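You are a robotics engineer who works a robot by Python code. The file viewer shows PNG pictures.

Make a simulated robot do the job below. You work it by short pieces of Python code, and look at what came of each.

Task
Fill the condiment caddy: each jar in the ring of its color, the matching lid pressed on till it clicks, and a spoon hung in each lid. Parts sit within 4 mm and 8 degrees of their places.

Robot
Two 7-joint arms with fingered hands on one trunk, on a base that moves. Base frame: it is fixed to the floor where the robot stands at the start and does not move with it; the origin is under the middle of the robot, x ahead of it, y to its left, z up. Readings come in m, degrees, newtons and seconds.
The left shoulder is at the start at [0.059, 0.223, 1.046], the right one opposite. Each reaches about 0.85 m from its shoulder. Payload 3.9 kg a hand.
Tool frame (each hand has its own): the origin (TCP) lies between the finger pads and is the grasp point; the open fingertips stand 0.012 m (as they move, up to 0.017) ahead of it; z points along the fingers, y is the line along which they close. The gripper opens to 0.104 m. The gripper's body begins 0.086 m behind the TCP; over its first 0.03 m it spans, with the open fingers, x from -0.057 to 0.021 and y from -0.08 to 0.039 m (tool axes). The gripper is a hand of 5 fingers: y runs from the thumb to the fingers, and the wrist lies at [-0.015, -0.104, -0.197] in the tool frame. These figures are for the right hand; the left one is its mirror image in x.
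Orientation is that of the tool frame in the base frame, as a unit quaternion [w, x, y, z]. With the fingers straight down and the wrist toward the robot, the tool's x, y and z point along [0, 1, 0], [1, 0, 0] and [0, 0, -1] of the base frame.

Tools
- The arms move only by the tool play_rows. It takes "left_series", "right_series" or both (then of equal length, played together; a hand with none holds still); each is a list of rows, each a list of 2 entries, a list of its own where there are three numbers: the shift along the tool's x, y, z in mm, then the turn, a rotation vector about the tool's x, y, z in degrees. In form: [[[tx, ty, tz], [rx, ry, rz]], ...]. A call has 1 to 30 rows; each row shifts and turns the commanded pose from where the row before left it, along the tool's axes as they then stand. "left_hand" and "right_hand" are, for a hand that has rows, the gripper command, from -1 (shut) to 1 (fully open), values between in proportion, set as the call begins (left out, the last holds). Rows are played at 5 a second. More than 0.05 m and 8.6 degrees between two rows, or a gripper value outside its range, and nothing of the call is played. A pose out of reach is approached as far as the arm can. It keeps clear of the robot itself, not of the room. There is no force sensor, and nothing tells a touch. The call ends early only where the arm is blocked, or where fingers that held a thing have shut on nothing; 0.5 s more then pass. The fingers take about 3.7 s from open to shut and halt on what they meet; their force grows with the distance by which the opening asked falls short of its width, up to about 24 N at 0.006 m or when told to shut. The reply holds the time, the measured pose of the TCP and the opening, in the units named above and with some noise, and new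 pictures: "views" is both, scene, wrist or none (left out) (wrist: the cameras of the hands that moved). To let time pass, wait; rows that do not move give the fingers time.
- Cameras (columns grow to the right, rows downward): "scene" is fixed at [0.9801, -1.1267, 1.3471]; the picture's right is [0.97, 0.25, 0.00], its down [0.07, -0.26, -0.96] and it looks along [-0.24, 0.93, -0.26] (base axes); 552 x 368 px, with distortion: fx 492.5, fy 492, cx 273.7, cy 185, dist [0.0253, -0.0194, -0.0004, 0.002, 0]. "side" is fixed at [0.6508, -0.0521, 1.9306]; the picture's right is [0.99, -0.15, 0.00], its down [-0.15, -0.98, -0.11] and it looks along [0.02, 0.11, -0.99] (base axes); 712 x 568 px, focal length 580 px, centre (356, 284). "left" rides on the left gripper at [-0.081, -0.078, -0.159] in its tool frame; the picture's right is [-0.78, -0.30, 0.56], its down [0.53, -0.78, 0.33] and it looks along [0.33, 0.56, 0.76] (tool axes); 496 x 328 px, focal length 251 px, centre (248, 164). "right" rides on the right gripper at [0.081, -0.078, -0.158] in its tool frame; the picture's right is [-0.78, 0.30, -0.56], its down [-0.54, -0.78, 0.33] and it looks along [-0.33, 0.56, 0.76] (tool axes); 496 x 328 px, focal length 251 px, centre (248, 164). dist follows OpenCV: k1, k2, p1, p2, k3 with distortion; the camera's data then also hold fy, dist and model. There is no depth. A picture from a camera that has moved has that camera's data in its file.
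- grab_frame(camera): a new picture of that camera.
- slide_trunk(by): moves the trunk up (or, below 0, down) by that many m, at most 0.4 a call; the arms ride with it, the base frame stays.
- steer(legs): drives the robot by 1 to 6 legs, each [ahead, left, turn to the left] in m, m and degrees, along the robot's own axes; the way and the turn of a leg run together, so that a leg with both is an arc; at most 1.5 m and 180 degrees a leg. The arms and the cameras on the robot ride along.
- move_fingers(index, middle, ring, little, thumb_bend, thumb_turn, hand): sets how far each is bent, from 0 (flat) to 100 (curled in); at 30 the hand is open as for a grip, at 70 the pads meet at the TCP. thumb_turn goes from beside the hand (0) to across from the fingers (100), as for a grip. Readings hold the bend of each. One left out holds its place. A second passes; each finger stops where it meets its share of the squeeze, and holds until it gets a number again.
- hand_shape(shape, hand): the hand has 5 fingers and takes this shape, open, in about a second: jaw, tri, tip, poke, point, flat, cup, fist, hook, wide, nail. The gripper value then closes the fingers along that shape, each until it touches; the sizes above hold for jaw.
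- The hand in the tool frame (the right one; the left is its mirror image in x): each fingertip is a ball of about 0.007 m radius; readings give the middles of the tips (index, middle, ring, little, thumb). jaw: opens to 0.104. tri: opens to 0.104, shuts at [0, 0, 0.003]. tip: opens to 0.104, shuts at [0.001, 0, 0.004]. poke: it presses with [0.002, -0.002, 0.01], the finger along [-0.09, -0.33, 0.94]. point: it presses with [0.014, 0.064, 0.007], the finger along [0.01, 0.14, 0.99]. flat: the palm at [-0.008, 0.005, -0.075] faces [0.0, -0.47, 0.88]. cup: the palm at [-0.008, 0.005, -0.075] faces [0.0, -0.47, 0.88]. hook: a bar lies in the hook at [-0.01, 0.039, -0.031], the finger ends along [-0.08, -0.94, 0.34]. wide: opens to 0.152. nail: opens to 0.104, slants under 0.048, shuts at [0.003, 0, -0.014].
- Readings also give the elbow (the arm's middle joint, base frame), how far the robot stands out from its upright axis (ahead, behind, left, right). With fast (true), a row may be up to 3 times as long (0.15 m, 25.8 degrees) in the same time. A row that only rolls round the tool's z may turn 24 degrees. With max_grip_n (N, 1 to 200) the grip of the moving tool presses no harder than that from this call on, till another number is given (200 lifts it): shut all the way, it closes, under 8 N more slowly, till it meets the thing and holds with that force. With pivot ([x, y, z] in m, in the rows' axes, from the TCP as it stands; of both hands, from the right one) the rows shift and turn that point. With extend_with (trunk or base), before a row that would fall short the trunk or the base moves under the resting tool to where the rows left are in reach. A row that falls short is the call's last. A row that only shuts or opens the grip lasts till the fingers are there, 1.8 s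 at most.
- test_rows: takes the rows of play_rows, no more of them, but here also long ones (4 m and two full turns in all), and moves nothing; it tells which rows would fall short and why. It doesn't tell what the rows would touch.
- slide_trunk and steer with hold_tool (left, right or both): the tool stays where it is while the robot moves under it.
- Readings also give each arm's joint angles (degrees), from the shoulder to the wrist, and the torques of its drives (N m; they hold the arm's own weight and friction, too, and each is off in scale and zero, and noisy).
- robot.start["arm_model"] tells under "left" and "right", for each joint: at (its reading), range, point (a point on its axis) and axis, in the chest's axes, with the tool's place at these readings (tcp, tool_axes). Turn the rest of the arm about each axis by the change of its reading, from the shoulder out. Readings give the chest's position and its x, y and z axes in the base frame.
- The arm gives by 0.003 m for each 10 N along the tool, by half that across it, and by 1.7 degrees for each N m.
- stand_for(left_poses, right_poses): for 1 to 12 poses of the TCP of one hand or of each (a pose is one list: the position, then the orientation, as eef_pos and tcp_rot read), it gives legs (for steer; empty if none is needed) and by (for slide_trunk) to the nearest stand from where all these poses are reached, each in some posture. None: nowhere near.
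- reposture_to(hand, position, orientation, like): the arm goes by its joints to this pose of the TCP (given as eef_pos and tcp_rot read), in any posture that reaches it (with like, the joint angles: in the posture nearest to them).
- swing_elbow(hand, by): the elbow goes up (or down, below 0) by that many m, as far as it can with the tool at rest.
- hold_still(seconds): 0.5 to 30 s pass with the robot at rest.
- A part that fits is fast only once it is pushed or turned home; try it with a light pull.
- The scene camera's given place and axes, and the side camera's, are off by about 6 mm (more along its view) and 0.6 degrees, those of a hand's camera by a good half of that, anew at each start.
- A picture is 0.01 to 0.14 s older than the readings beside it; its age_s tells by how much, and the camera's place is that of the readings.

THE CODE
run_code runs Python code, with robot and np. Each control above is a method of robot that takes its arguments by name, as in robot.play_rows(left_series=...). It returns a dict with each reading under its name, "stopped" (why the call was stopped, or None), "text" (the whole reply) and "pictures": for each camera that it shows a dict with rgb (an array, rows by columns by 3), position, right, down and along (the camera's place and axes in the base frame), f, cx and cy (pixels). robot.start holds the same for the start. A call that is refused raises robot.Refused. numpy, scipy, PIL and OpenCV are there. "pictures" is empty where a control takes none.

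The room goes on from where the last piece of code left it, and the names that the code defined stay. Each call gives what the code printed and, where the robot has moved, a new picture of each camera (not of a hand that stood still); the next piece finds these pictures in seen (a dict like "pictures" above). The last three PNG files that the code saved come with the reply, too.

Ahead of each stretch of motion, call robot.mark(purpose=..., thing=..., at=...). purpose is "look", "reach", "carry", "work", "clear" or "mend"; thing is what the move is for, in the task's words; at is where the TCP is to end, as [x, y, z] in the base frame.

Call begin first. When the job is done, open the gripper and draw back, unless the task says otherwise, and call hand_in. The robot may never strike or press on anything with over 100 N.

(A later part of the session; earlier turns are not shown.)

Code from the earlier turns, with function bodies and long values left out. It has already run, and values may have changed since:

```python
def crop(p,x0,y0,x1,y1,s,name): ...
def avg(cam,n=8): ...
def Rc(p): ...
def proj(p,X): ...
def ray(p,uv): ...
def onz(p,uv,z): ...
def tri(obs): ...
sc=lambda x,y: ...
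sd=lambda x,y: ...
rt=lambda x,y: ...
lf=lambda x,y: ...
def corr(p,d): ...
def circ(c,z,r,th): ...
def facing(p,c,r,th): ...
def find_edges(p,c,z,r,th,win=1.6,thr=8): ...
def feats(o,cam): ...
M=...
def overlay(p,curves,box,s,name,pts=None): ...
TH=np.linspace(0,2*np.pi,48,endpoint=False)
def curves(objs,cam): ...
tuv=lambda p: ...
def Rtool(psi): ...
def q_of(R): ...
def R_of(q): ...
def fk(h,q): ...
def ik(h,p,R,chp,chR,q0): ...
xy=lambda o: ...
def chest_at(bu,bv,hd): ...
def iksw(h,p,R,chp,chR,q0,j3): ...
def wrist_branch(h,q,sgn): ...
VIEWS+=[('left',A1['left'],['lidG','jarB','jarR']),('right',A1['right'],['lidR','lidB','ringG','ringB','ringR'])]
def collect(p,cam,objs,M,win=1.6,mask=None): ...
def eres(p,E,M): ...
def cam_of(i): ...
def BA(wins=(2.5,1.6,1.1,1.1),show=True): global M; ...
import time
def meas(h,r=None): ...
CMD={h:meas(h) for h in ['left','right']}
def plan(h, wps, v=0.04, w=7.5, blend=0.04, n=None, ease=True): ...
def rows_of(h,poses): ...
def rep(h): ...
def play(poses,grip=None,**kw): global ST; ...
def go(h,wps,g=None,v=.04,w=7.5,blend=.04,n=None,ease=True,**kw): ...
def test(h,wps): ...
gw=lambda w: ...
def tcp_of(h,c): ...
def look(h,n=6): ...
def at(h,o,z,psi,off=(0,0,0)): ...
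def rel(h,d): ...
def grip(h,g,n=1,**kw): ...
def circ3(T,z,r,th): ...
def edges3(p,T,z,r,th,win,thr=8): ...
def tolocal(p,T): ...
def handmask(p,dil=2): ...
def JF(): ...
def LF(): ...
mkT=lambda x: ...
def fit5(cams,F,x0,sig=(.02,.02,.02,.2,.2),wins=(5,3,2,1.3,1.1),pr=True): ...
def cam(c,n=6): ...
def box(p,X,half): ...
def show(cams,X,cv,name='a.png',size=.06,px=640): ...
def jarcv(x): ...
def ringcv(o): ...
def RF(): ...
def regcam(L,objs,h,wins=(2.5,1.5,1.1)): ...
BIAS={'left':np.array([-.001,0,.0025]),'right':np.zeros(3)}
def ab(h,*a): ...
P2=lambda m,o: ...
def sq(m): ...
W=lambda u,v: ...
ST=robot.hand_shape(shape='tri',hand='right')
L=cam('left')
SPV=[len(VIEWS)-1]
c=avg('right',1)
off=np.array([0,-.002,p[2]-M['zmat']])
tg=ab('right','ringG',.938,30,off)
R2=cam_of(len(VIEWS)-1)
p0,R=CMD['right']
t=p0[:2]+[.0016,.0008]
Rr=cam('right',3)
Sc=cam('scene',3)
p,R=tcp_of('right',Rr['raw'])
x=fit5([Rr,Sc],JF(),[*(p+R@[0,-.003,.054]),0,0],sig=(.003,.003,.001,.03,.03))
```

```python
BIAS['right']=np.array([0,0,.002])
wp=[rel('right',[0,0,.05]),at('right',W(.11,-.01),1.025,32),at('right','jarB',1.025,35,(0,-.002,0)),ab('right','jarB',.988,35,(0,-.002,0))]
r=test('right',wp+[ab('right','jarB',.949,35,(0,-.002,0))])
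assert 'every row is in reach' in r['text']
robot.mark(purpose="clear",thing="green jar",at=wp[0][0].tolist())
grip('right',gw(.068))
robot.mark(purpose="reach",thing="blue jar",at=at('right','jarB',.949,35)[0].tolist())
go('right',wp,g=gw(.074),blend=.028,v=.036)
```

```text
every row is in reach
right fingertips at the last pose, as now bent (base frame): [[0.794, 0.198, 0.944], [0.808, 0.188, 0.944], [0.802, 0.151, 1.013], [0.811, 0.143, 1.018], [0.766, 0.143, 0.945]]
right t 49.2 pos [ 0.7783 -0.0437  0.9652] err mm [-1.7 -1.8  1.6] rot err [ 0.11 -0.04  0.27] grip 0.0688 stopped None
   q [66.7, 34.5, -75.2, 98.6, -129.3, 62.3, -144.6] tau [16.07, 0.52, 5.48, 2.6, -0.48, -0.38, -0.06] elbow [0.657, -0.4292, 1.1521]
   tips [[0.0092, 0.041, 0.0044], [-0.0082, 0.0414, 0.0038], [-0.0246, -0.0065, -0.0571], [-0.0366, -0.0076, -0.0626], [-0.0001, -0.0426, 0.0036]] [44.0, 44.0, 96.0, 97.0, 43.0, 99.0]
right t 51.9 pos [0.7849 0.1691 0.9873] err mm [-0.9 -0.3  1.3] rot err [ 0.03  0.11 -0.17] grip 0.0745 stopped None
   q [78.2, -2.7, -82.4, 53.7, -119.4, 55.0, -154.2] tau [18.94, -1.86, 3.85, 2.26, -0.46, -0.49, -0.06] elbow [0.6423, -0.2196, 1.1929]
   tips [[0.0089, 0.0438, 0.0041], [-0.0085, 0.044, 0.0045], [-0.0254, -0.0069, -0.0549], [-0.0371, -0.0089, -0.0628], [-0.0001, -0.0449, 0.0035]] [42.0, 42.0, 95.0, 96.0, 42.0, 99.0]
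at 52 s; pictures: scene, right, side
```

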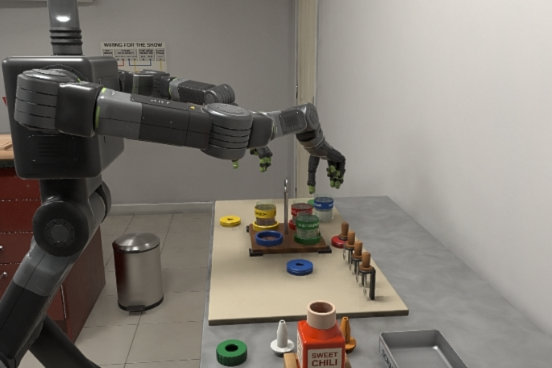

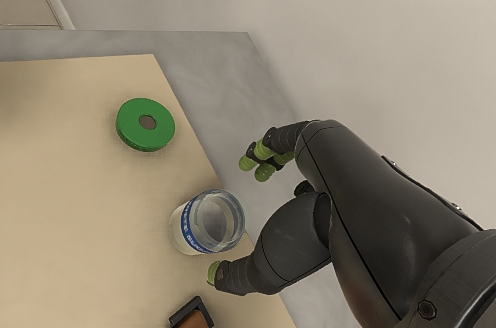

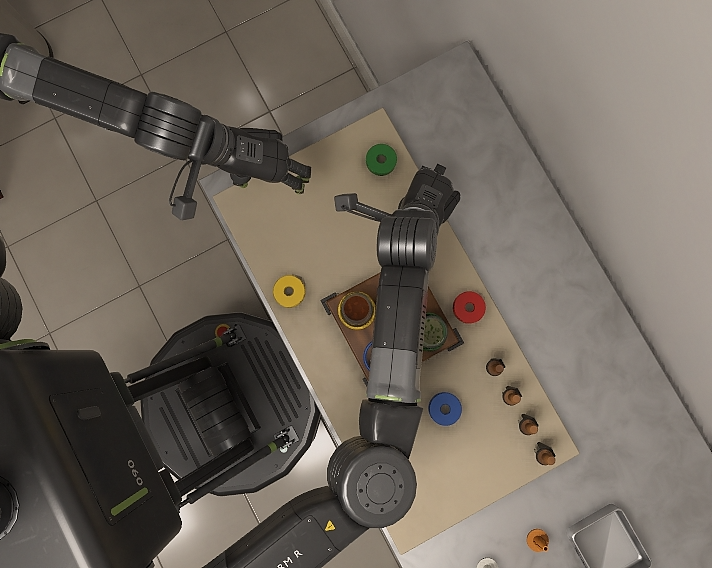

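```python
Rr=cam('right');L=cam('left');Sc=cam('scene');Sd=cam('side')
x=fit5([Rr],JF(),[*xy('jarB'),M['zmat'],0,0],sig=(.003,.003,.0005,.002,.002),wins=(3,2,1.1));print(xy('jarB'))
p,R=tcp_of('right',Rr['raw']);print('in tool',R.T@(x[:3]-p))
crop(Sc,150,90,400,270,5,'a.png'); print(ST['chest position'])
```

```text
right now [0.7848 0.1691 0.9862] err [-1.  -0.3  0.2] [ 0.15  0.15 -0.09]
left now [0.5526 0.2322 1.0171] err [-1.8 -0.8  2.1] [-0.2  -0.06 -0.  ]
fit [0.7848 0.1688 0.8952] tilt [ 0. -0.] sd [0.2 0.2 0.4] [0.1 0.1] n 109 med 0.19
[0.7847 0.1678]
in tool [-0.0005 -0.0003  0.0909]
[0.2405, -0.1605, 1.2578]
at 52 s; pictures: a.png
```

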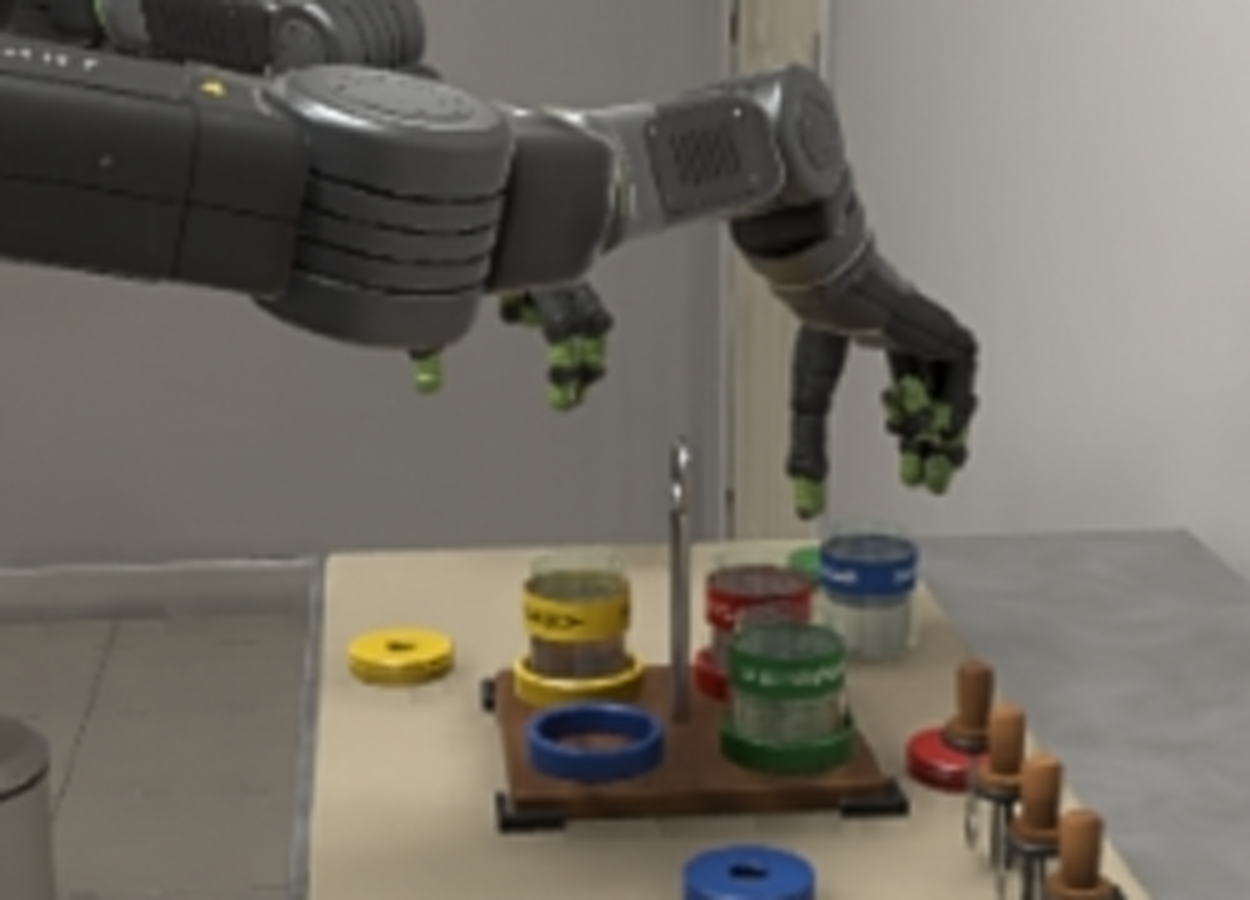

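```python
VIEWS.append(('right',Rr['raw'],['jarB','lidG'])); ScJ=Sc
go('right',[ab('right',x[:2]+[.0005,.0003],.950,35,(0,-.002,0))],g=gw(.068),v=.025)
grip('right',-1,max_grip_n=14)
p,R=meas('right');c=avg('right',1);p=(p+tcp_of('right',c)[0])/2;off=np.array([0,-.003,p[2]-M['zmat']]);print(off);zg=p[2]
tg=ab('right','ringB',.938,-22,off)
wp=[rel('right',[0,0,.102]),at('right',W(.115,0),1.052,28),at('right',W(.05,-.095),1.052,8),at('right',W(-.046,-.07),1.052,-18),(tg[0]+[0,0,.03],tg[1]),tg]
ps=plan('right',wp,v=.033,blend=.035);print(len(ps))
r=test('right',ps+[(tg[0]+[0,0,-.025],tg[1])])
assert 'every row is in reach' in r['text']
robot.mark(purpose="carry",thing="blue jar",at=at('right','ringB',M['ringz0'],-22,off)[0].tolist())
play({'right':ps})
```

```text
right t 53.0 pos [0.7852 0.17   0.9467] err mm [-1.2 -0.8 -1.3] rot err [0.03 0.11 0.31] grip 0.069 stopped None
   q [76.7, -4.0, -87.4, 49.9, -117.3, 49.5, -154.8] tau [19.75, -1.33, 3.69, 1.84, -0.41, -0.46, -0.05] elbow [0.6362, -0.2081, 1.1804]
   tips [[0.0091, 0.0418, 0.0042], [-0.0091, 0.041, 0.0035], [-0.0254, -0.0069, -0.0549], [-0.0359, -0.0079, -0.0626], [-0.0004, -0.042, 0.0026]] [44.0, 44.0, 95.0, 96.0, 44.0, 99.0]
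right t 54.9 pos [0.7856 0.1698 0.9467] err mm [-0.8 -1.  -1.3] rot err [0.03 0.11 0.31] grip 0.0456 stopped None
   q [76.7, -3.9, -87.4, 49.9, -117.4, 49.5, -154.8] tau [19.41, -1.87, 3.9, 1.85, -0.36, -0.5, -0.07] elbow [0.6362, -0.2081, 1.1804]
   tips [[0.0089, 0.0287, 0.0043], [-0.0083, 0.0291, 0.0042], [-0.0252, -0.0067, -0.0608], [-0.0355, -0.0078, -0.0665], [-0.0007, -0.0315, 0.0025]] [53.0, 53.0, 99.0, 100.0, 53.0, 100.0]
[ 0.     -0.003   0.0519]
18
every row is in reach
right fingertips at the last pose, as now bent (base frame): [[0.724, -0.067, 0.96], [0.723, -0.085, 0.96], [0.687, -0.1, 1.025], [0.685, -0.111, 1.031], [0.662, -0.074, 0.961]]
right t 59.0 pos [ 0.6957 -0.0735  0.9909] err mm [0.2 1.3 3. ] rot err [-0.16  0.    0.22] grip 0.0453 stopped None
   q [82.8, 26.1, -95.4, 116.6, -134.1, 99.9, -68.4] tau [14.86, 0.05, 4.77, 1.44, -0.96, 0.49, -0.08] elbow [0.6798, -0.3756, 1.2151]
   tips [[0.0089, 0.0287, 0.0043], [-0.0083, 0.0291, 0.0042], [-0.0249, -0.0053, -0.065], [-0.0375, -0.0056, -0.0702], [-0.0007, -0.0315, 0.0025]] [53.0, 53.0, 100.0, 100.0, 53.0, 100.0]
at 59 s; pictures: scene, right, side
```

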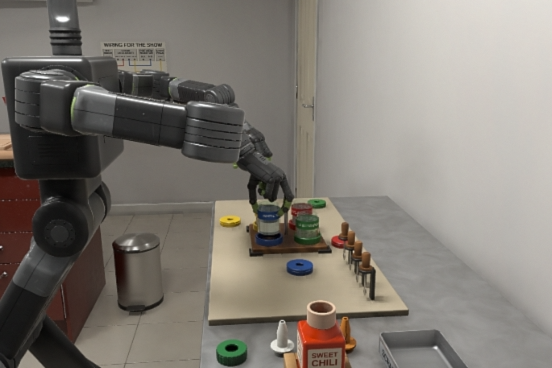

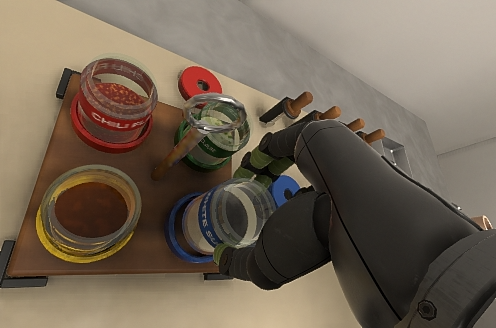

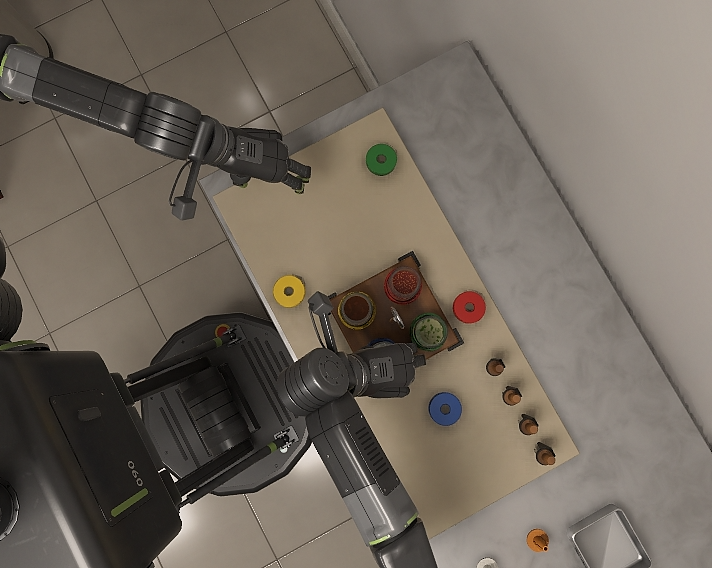

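```python
Rr=cam('right');Sc=cam('scene');RrB=Rr
p,R=tcp_of('right',Rr['raw'])
x=fit5([Rr],JF(),[*(p+R@off),0,0],sig=(.003,.003,.0003,.03,.03));print('in tool',R.T@(x[:3]-p),x[:2]-xy('ringB'))
x=fit5([Rr,Sc],JF(),[*(p+R@off),0,0],sig=(.003,.003,.0005,.03,.03));print('in tool',R.T@(x[:3]-p),x[:2]-xy('ringB'))
show([Rr,Sc],x[:3]+[0,0,.02],jarcv(x)+ringcv('ringB'))
overlay(Rr,curves(['ringG','ringY','lidR','ringR'],'left'),(0,20,320,320),4,'b.png');
```

```text
right now [ 0.6944 -0.0743  0.99  ] err [-1.   0.6  2.1] [-0.21 -0.04  0.23]
fit [ 0.6919 -0.0744  0.9381] tilt [0.1 0.4] sd [0.6 0.6 0.3] [0.7 0.8] n 62 med 0.15
in tool [-0.     -0.0026  0.0519] [-0.0006  0.0004]
fit [ 0.6918 -0.0746  0.938 ] tilt [-0.2  0.6] sd [0.6 0.6 0.3] [0.7 0.7] n 96 med 0.17
in tool [-0.0002 -0.0026  0.052 ] [-0.0006  0.0001]
at 59 s; pictures: a.png, b.png
```

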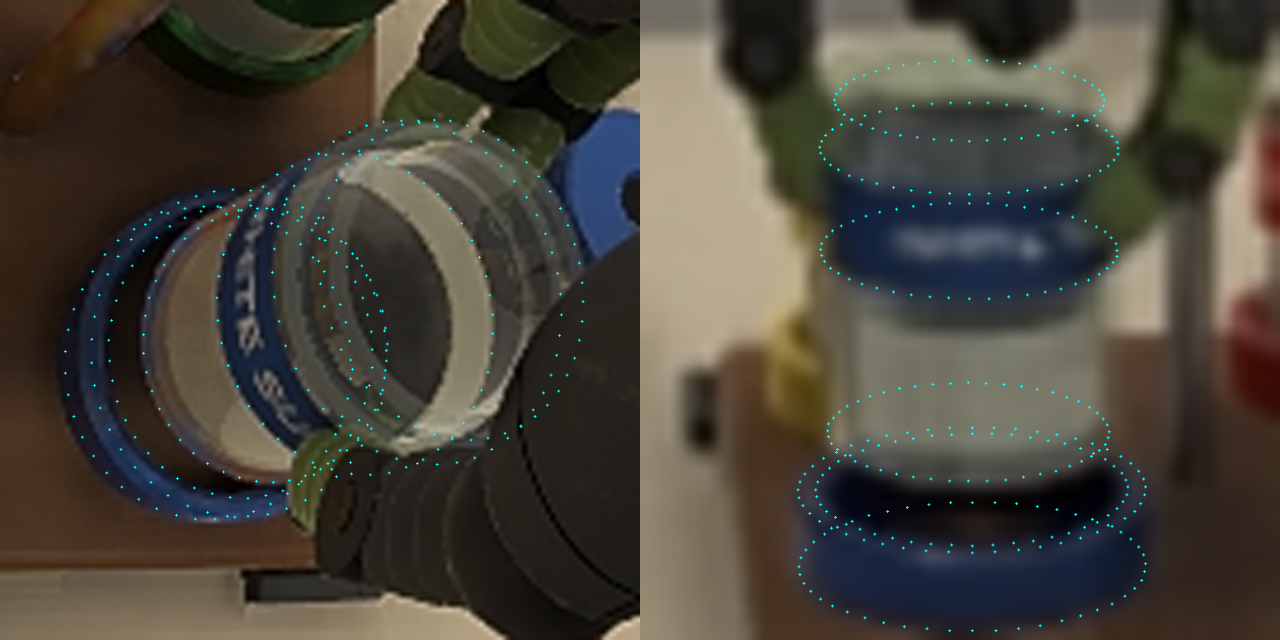

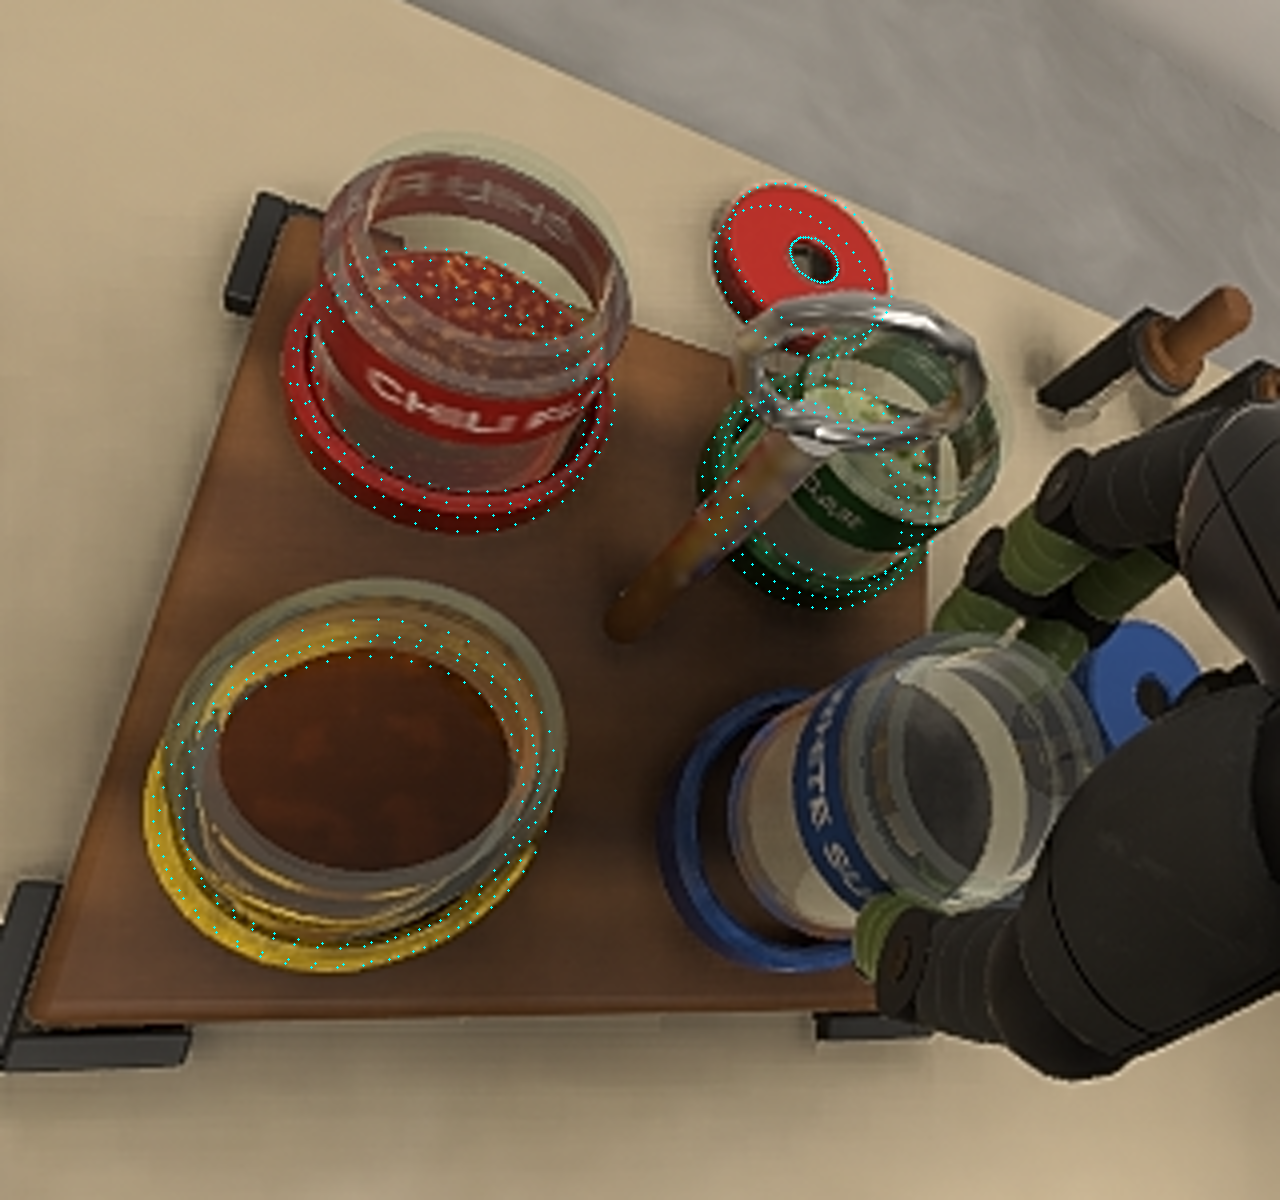

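```python
p0,R=CMD['right'];t=p0[:2]+[.0003,.0003]
go('right',[([*t,.9605],R)],v=.009)
time.sleep(.3);Rr=cam('right',3);Sc=cam('scene',3)
p,R=tcp_of('right',Rr['raw'])
x=fit5([Rr,Sc],JF(),[*(p+R@[0,-.003,.052]),0,0],sig=(.003,.003,.001,.03,.03));print('in tool',R.T@(x[:3]-p),x[:2]-xy('ringB'))
show([Rr,Sc],x[:3]+[0,0,.02],jarcv(x)+ringcv('ringB'))
```

```text
right t 60.5 pos [ 0.6945 -0.0755  0.9623] err mm [-1.3 -1.   1.8] rot err [-0.24  0.09  0.22] grip 0.0454 stopped None
   q [80.3, 26.1, -97.8, 115.3, -137.4, 97.6, -67.5] tau [13.38, 0.16, 3.57, 1.35, -0.59, 0.58, -0.13] elbow [0.682, -0.3756, 1.2019]
   tips [[0.0089, 0.0287, 0.0043], [-0.0089, 0.0288, 0.0028], [-0.0249, -0.0053, -0.065], [-0.0375, -0.0056, -0.0702], [0.0003, -0.032, 0.0027]] [53.0, 54.0, 100.0, 100.0, 53.0, 100.0]
right now [ 0.695  -0.074   0.9637] err [-0.7  0.5  3.2] [-0.09 -0.    0.22]
fit [ 0.693  -0.0739  0.9113] tilt [-0.  -0.1] sd [0.8 0.6 0.5] [0.6 1. ] n 72 med 0.21
in tool [ 0.0002 -0.002   0.0524] [0.0005 0.0008]
at 60 s; pictures: scene, right, side, a.png
```

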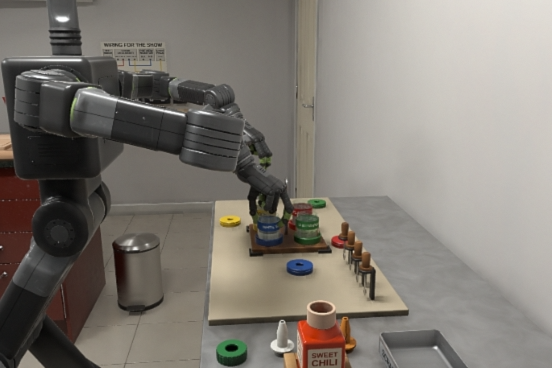

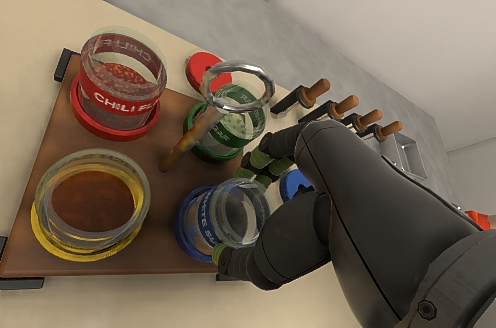

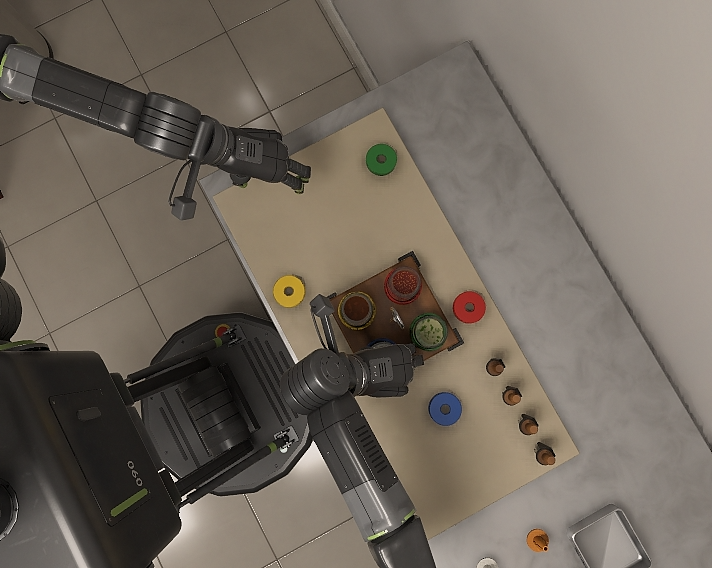

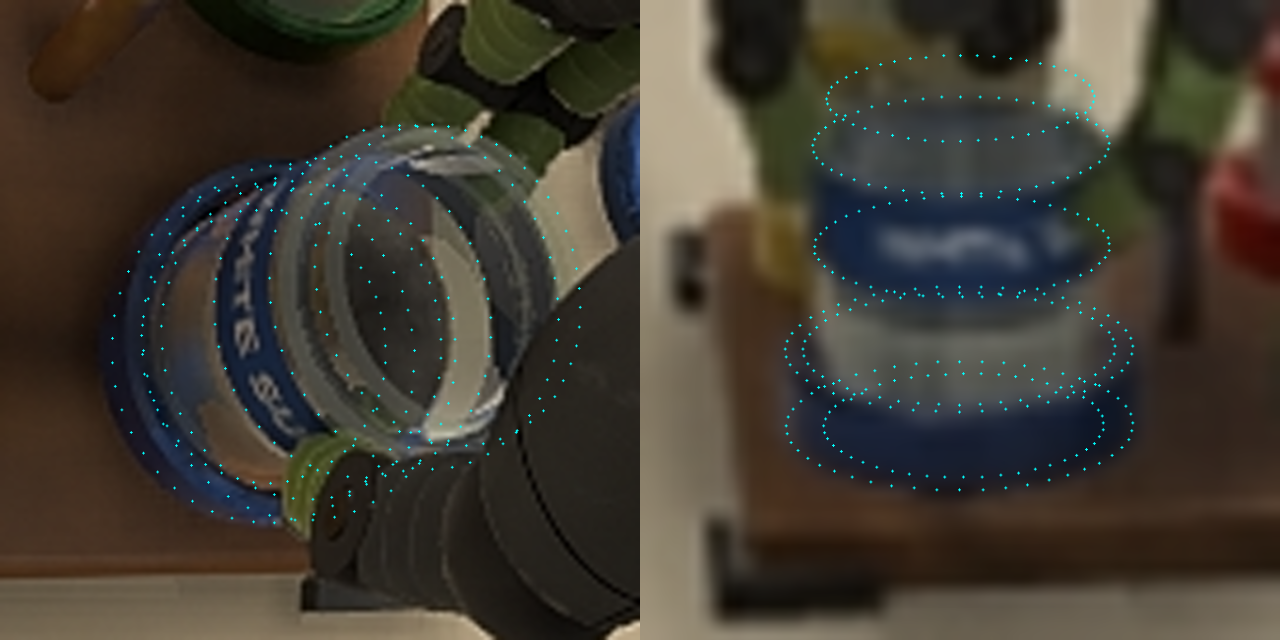

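```python
RrB2=Rr
wp=[rel('right',[0,0,.042]),at('right','lidB',1.003,-8,(0,-.002,0)),ab('right','lidB',.925,-8,(0,-.002,0))]
robot.mark(purpose="clear",thing="blue jar",at=wp[0][0].tolist())
grip('right',gw(.068))
robot.mark(purpose="reach",thing="blue lid",at=at('right','lidB',.907,-8)[0].tolist())
ps=plan('right',wp,blend=.022,v=.032)
print([(tuv(p).round(3).tolist(),p[2].round(3)) for p,R in ps])
play({'right':ps},{'right':gw(.072)})
```

```text
right t 62.2 pos [ 0.6955 -0.0763  0.9614] err mm [-0.3 -1.8  0.9] rot err [-0.16 -0.16  0.3 ] grip 0.0689 stopped None
   q [80.3, 26.0, -97.9, 115.3, -137.5, 97.6, -67.5] tau [14.85, -0.41, 4.55, 1.61, -0.78, 0.49, -0.11] elbow [0.6795, -0.377, 1.2023]
   tips [[0.0079, 0.0405, 0.0044], [-0.0085, 0.0411, 0.0044], [-0.0252, -0.0063, -0.0567], [-0.0372, -0.0087, -0.0628], [0.0001, -0.0431, 0.0036]] [44.0, 44.0, 96.0, 97.0, 43.0, 99.0]
[([-0.042, -0.047], np.float64(0.972)), ([-0.041, -0.05], np.float64(0.994)), ([-0.031, -0.075], np.float64(1.003)), ([-0.02, -0.103], np.float64(1.003)), ([-0.009, -0.13], np.float64(1.003)), ([0.002, -0.158], np.float64(1.003)), ([0.011, -0.178], np.float64(0.987)), ([0.011, -0.178], np.float64(0.957)), ([0.011, -0.178], np.float64(0.934)), ([0.011, -0.178], np.float64(0.923))]
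right t 64.6 pos [ 0.7882 -0.1799  0.922 ] err mm [-2.3 -0.6 -1. ] rot err [-0.2   0.31  0.02] grip 0.0718 stopped None
   q [77.4, 49.4, -99.8, 111.4, -143.4, 68.0, -94.6] tau [13.48, 0.75, 5.05, 1.88, -0.88, 0.24, -0.06] elbow [0.6429, -0.5027, 1.2015]
   tips [[0.0086, 0.0425, 0.0038], [-0.0091, 0.0428, 0.0042], [-0.0243, -0.0071, -0.0548], [-0.0368, -0.009, -0.0604], [0.0002, -0.0445, 0.0021]] [42.0, 43.0, 95.0, 96.0, 42.0, 99.0]
at 65 s; pictures: scene, right, side
```

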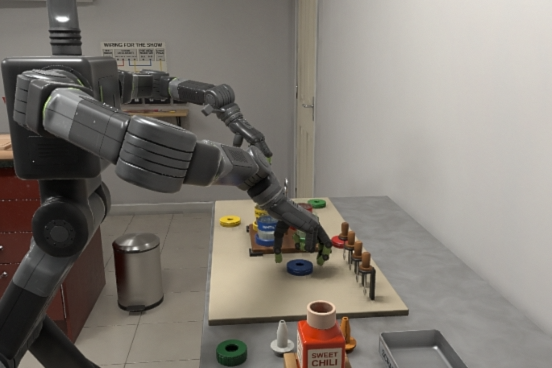

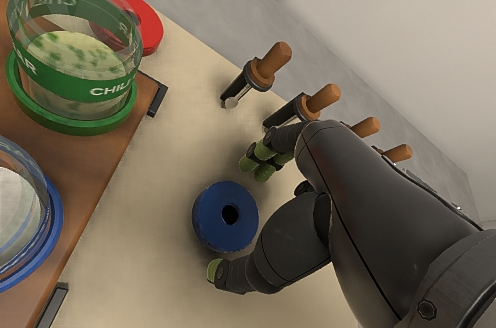

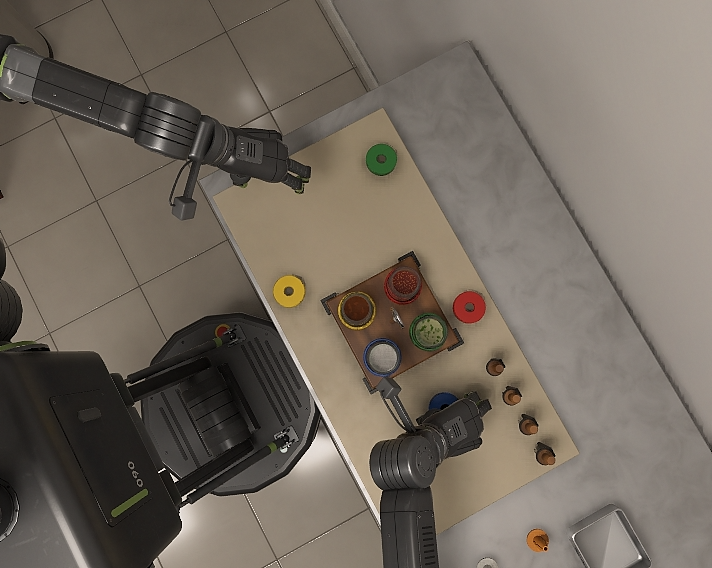

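```python
Rr=cam('right');Sc=cam('scene');Sd=cam('side');SdJ=Sd
p,R=tcp_of('right',Rr['raw'])
x=fit5([Rr],LF(),[*xy('lidB'),M['zmat'],0,0],sig=(.003,.003,.0005,.002,.002),wins=(3,2,1.1));print(xy('lidB'),'in tool',R.T@(x[:3]-p))
def tipcv(h,p,R,c,tips=None):
    out=[]
    for t in (np.array(ST[h+'_fingertips'])[[0,1,4]] if tips is None else tips)@R.T+p:
        d=t-c['position'];d/=np.linalg.norm(d);a=np.cross(d,[0,.1,1]);a/=np.linalg.norm(a);b=np.cross(d,a)
        out.append(t+.007*(np.outer(np.cos(TH[::2]),a)+np.outer(np.sin(TH[::2]),b)))
    return out
def lidcv(x): return [circ3(mkT(x),z,r,TH) for z,r,_ in LF()[:3]]
show([Rr],x[:3]+[0,0,.015],lidcv(x)+tipcv('right',p,R,Rr),'a.png',size=.065,px=900)
show([Sc],x[:3]+[0,0,.015],lidcv(x)+tipcv('right',p,R,Sc),'b.png',size=.065,px=900)
cvs=sum([jarcv(np.r_[xy('ring'+k),M['ringz0'],0,0])[:1] for k in 'YRGB'],[])
overlay(Sd,cvs,(325,250,465,390),8,'c.png');
```

```text
right now [ 0.7881 -0.18    0.923 ] err [-2.3 -0.7 -0. ] [-0.22  0.29 -0.01]
fit [ 0.7877 -0.1799  0.8954] tilt [ 0. -0.] sd [0.3 0.2 0.4] [0.1 0.1] n 74 med 0.16
[ 0.7885 -0.1798] in tool [ 0.0003 -0.0003  0.0275]
at 65 s; pictures: a.png, b.png, c.png
```

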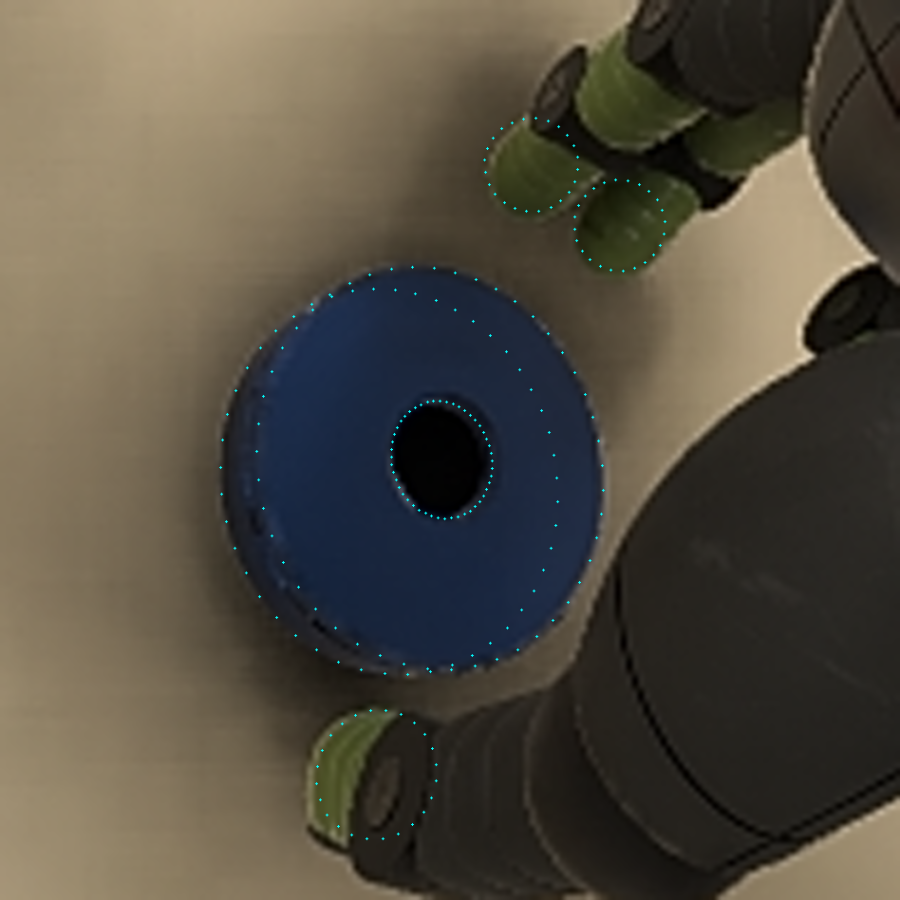

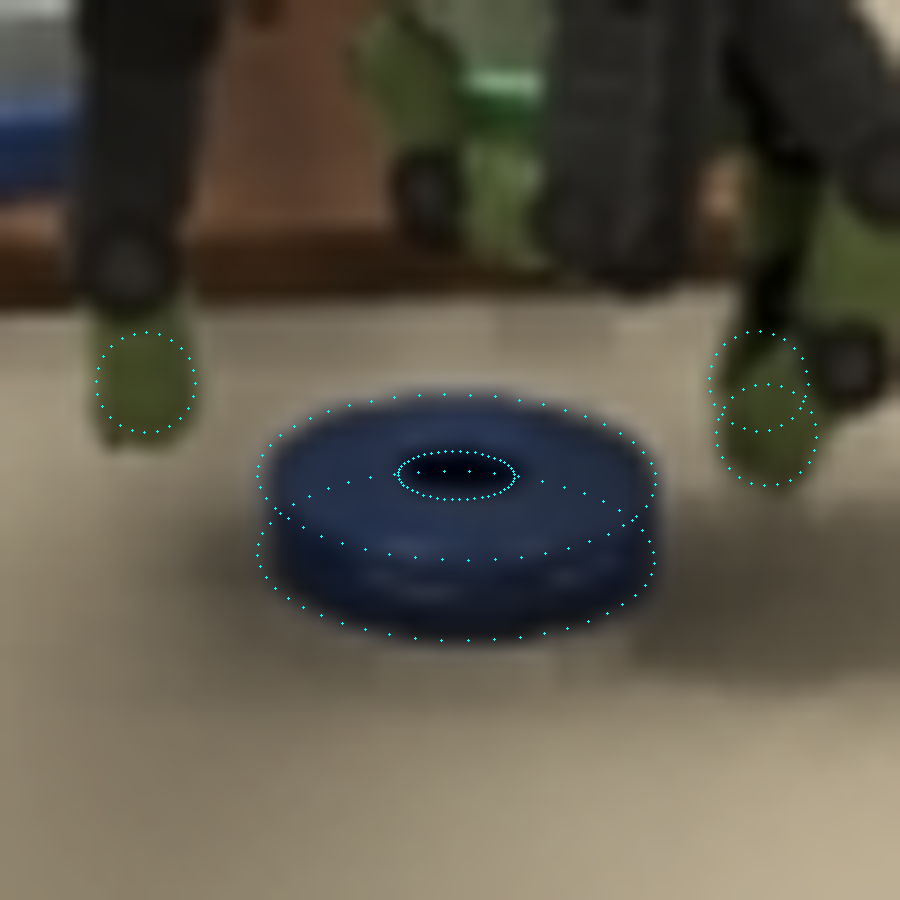

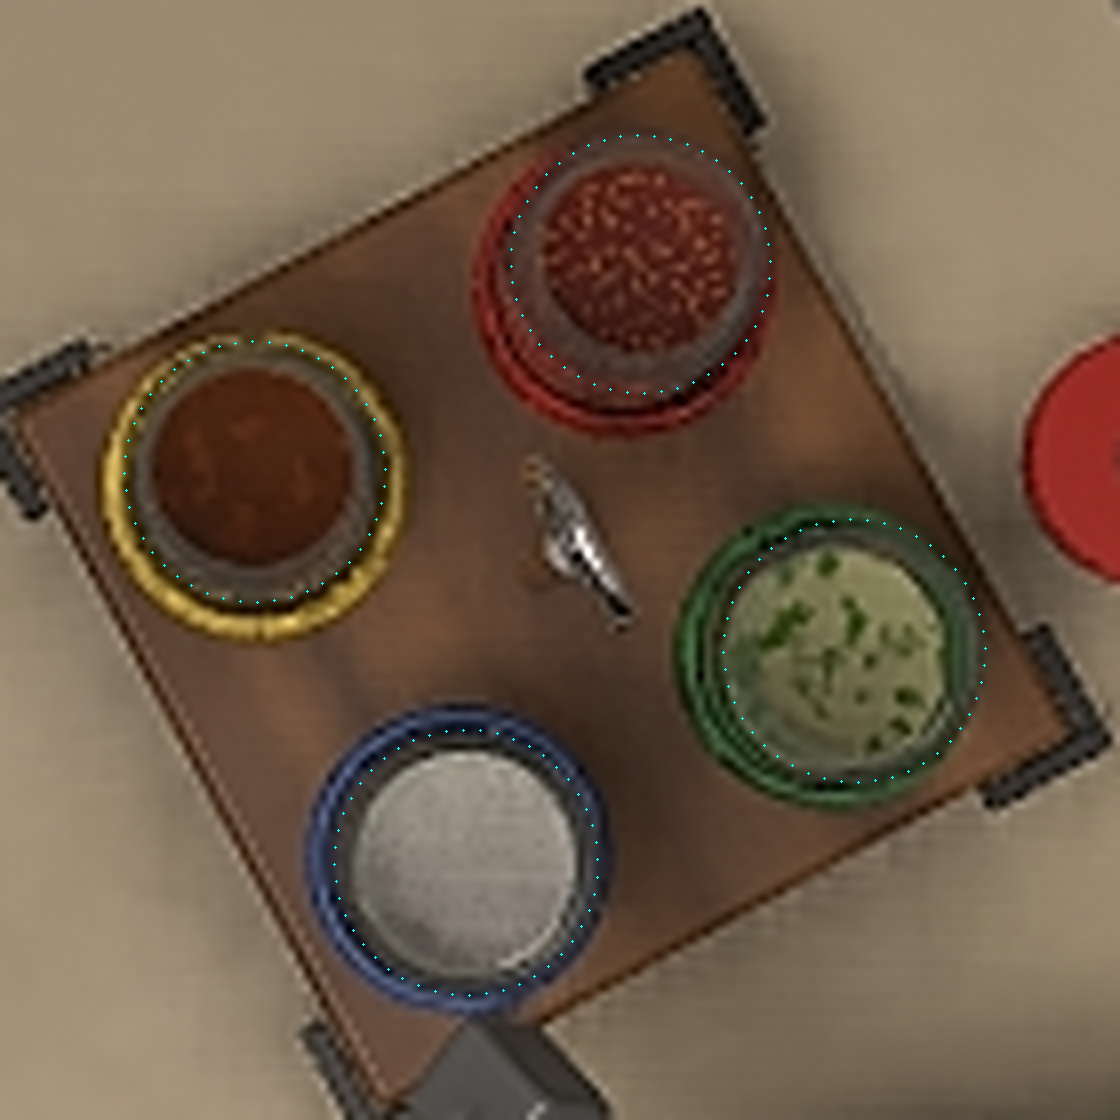

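```python
VIEWS.append(('right',Rr['raw'],['lidB']));SPV.append(len(VIEWS)-1)
go('right',[rel('right',[.0012,0,-.0155])],g=gw(.068),v=.012)
grip('right',-1,max_grip_n=24)
Rr=cam('right');Sc=cam('scene')
p,R=tcp_of('right',Rr['raw'])
x=fit5([Rr,Sc],LF(),[*xy('lidB'),M['zmat'],0,0],sig=(.003,.003,.001,.05,.05),wins=(4,3,2,1.1));print(xy('lidB'),'in tool',R.T@(x[:3]-p))
show([Rr,Sc],x[:3]+[0,0,.01],lidcv(x),'a.png',size=.05)
```

```text
right t 65.6 pos [ 0.7919 -0.1796  0.9075] err mm [ 0.2 -0.3 -0. ] rot err [-0.18  0.14  0.02] grip 0.0686 stopped None
   q [75.8, 48.6, -100.3, 109.5, -145.0, 66.5, -94.2] tau [13.61, 0.78, 4.84, 1.82, -0.85, 0.28, -0.06] elbow [0.6451, -0.4999, 1.1956]
   tips [[0.0081, 0.041, 0.0044], [-0.0091, 0.0407, 0.0036], [-0.0243, -0.0071, -0.0548], [-0.0358, -0.0079, -0.0623], [-0.0003, -0.0417, 0.0032]] [44.0, 44.0, 95.0, 96.0, 44.0, 99.0]
right t 67.3 pos [ 0.7914 -0.1801  0.9072] err mm [-0.3 -0.8 -0.3] rot err [-0.18  0.14  0.02] grip 0.0437 stopped None
   q [75.7, 48.6, -100.3, 109.3, -145.1, 66.3, -94.2] tau [13.97, 0.85, 4.79, 1.74, -0.65, 0.2, -0.13] elbow [0.6451, -0.4999, 1.1956]
   tips [[0.0086, 0.03, 0.0039], [-0.0091, 0.0293, 0.003], [-0.026, -0.0069, -0.0618], [-0.0358, -0.0082, -0.0662], [-0.0003, -0.0333, 0.003]] [52.0, 54.0, 99.0, 100.0, 55.0, 100.0]
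right now [ 0.7921 -0.1798  0.9071] err [ 0.4 -0.5 -0.4] [-0.2   0.22 -0.03]
fit [ 0.7894 -0.179   0.8951] tilt [1.1 0.4] sd [0.4 0.3 0.3] [1.  1.7] n 76 med 0.22
[ 0.7885 -0.1798] in tool [ 0.0014 -0.0025  0.0119]
at 67 s; pictures: scene, right, side, a.png
```

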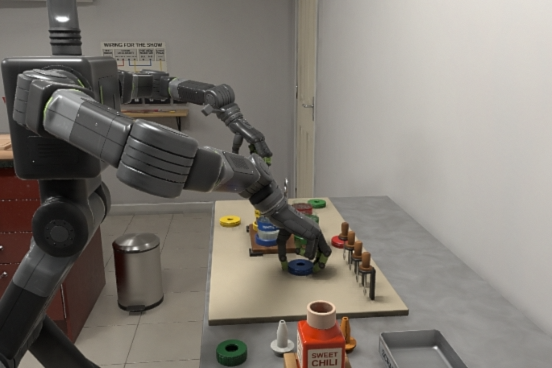

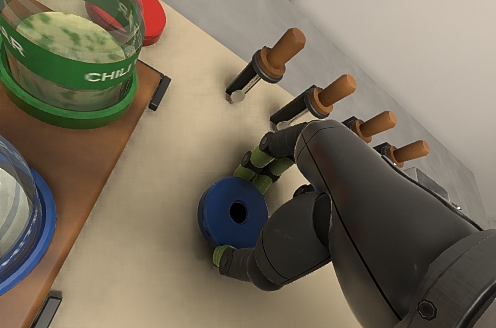

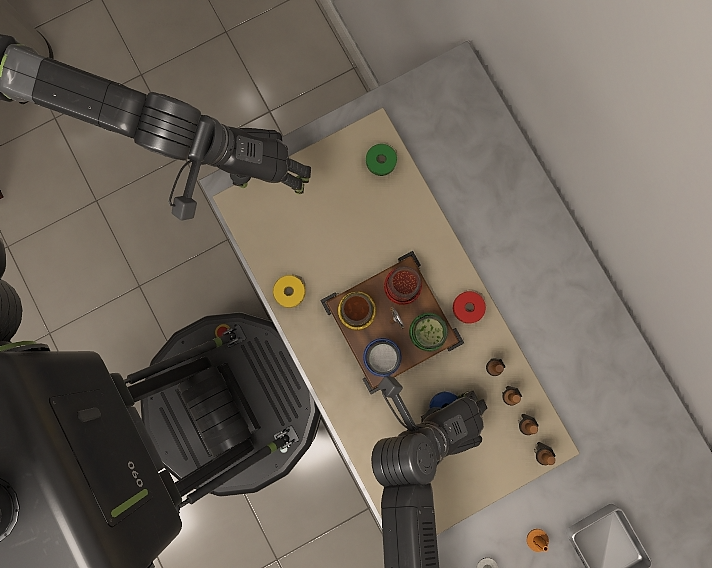

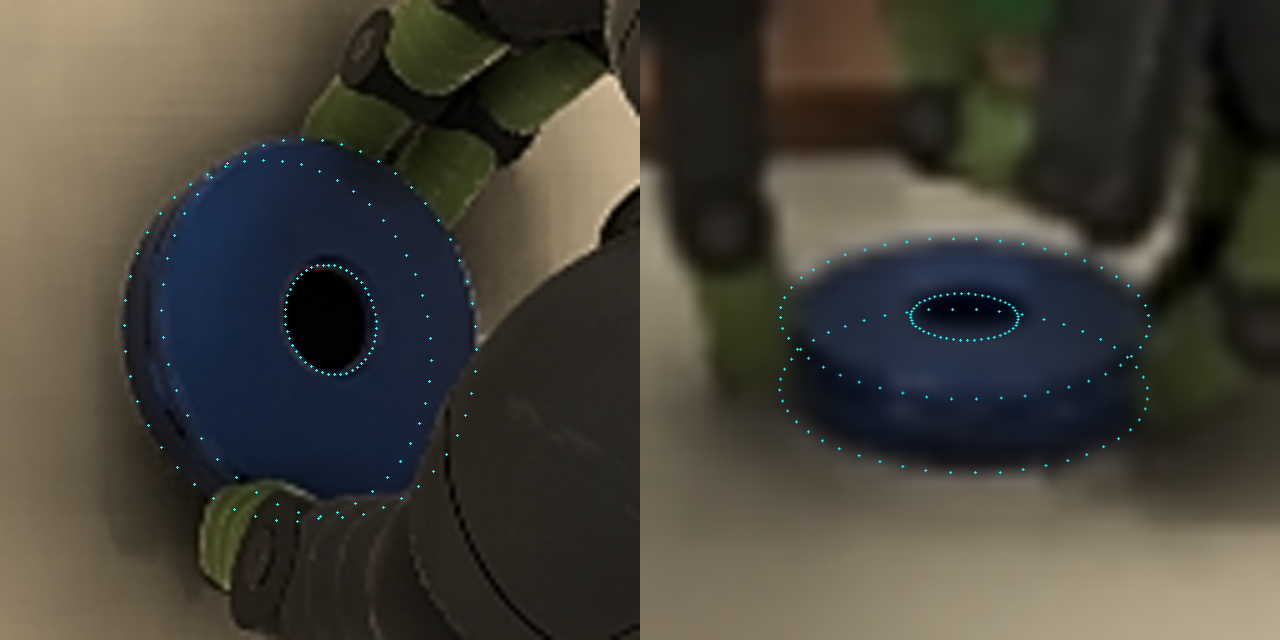

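```python
RrS=Rr
off=np.array([.001,-.0025,.0119])
JC={k:xy('ring'+k).copy() for k in 'YRGB'};JC['B']+=[.0003,.0005]
tg=at('right',JC['B'],.982,-22,off)
robot.mark(purpose="carry",thing="blue lid",at=at('right',JC['B'],.968,-22,off)[0].tolist())
ps=plan('right',[rel('right',[0,0,.105]),(tg[0]+[0,0,.018],tg[1]),tg],blend=.04,v=.03)
print([(tuv(p).round(3).tolist(),float(p[2].round(3))) for p,R in ps])
play({'right':ps})
```

```text
[([0.012, -0.179], 0.919), ([0.012, -0.179], 0.941), ([0.012, -0.179], 0.971), ([0.009, -0.172], 0.999), ([-0.001, -0.149], 1.012), ([-0.012, -0.122], 1.012), ([-0.023, -0.095], 1.012), ([-0.035, -0.068], 1.011), ([-0.043, -0.049], 1.005), ([-0.043, -0.048], 0.994)]
right t 69.8 pos [ 0.6944 -0.0774  0.9964] err mm [-0.8 -2.1  2.5] rot err [-0.16  0.33  0.06] grip 0.0432 stopped None
   q [84.2, 26.7, -95.4, 117.2, -132.4, 99.8, -68.4] tau [14.94, -0.03, 4.87, 1.33, -0.8, 0.44, -0.16] elbow [0.6831, -0.3759, 1.2225]
   tips [[0.0086, 0.03, 0.0039], [-0.0091, 0.0292, 0.0038], [-0.0254, -0.0039, -0.0658], [-0.0368, -0.0064, -0.0704], [0.0014, -0.0328, 0.0034]] [52.0, 54.0, 100.0, 100.0, 55.0, 100.0]
at 70 s; pictures: scene, right, side
```

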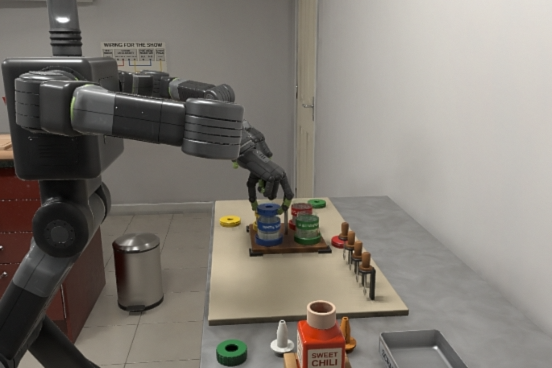

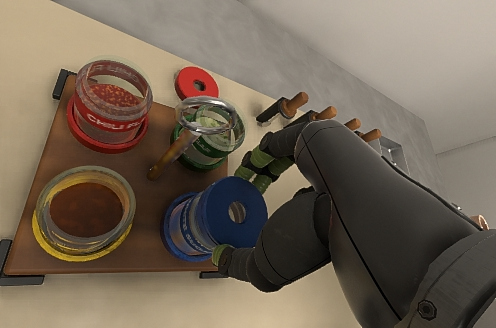

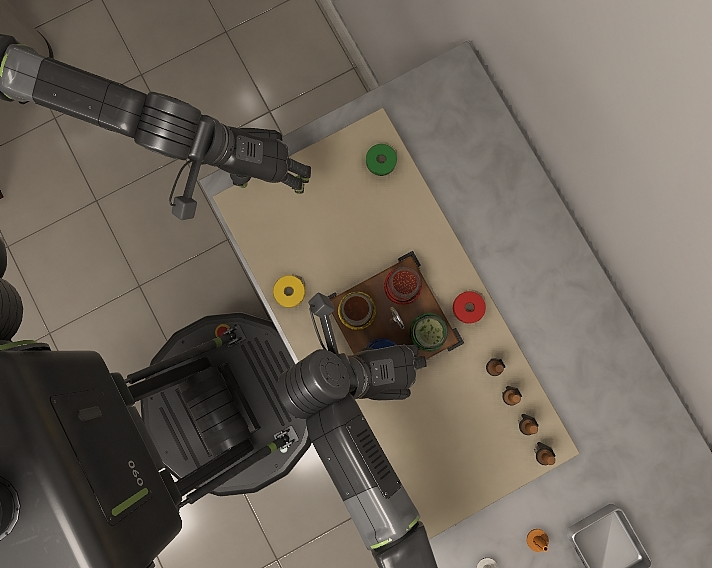

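```python
def lidcheck(h,k,off,extra=(),name='a.png',zs=.0005,jz=.0005):
    global Hc,Sc
    Hc=cam(h);Sc=cam('scene');ex=[cam(c) for c in extra]
    p,R=tcp_of(h,Hc['raw'])
    xl=fit5([Hc],LF(),[*(p+R@off),0,0],sig=(.003,.003,zs,.05,.05),wins=(4,3,2,1.1));print('  lid in tool',R.T@(xl[:3]-p))
    xl2=fit5([Hc,Sc]+ex,LF(),xl,sig=(.003,.003,max(zs,.001),.05,.05),wins=(2,1.1))
    F=JF();F=[F[1],F[2]]
    xj=fit5([Hc],F,[*JC[k],M['ringz0'],0,0],sig=(.002,.002,jz,.001,.001),wins=(3,2,1.1))
    xj2=fit5([Hc,Sc]+ex,F,xj,sig=(.002,.002,jz,.001,.001),wins=(2,1.1))
    print('  lid-jar mm',((xl[:3]-xj[:3])*1000).round(1),((xl2[:3]-xj2[:3])*1000).round(1),'jar-ring',((xj[:2]-xy('ring'+k))*1000).round(1),((xj2[:2]-xy('ring'+k))*1000).round(1))
    X=xj[:3]+[0,0,.05];px=640 if not ex else 500
    show([Hc,Sc]+ex,X,lidcv(xl2)+jarcv(xj2)[:2],name,size=.05,px=px);show([Hc,Sc]+ex,X,[],'b.png',size=.05,px=px)
    return xl2,xj2
xl,xj=lidcheck('right','B',off)
```

```text
right now [ 0.695  -0.078   0.9961] err [-0.2 -2.7  2.2] [-0.23  0.29  0.09]
fit [ 0.6926 -0.0758  0.9842] tilt [-0.9  0.3] sd [0.3 0.3 0.5] [1.  0.9] n 67 med 0.19
  lid in tool [ 0.0022 -0.0024  0.0119]
fit [ 0.6923 -0.0755  0.9847] tilt [-0.7  0.5] sd [0.2 0.2 0.3] [0.8 0.8] n 104 med 0.18
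fit [ 0.693  -0.0757  0.9117] tilt [ 0. -0.] sd [0.3 0.3 0.5] [0.1 0.1] n 18 med 0.09
fit [ 0.693  -0.0758  0.9116] tilt [ 0. -0.] sd [0.3 0.3 0.3] [0.1 0.1] n 45 med 0.11
  lid-jar mm [-0.4 -0.1 72.5] [-0.7  0.3 73.2] jar-ring [ 0.5 -1. ] [ 0.5 -1. ]
at 70 s; pictures: a.png, b.png
```

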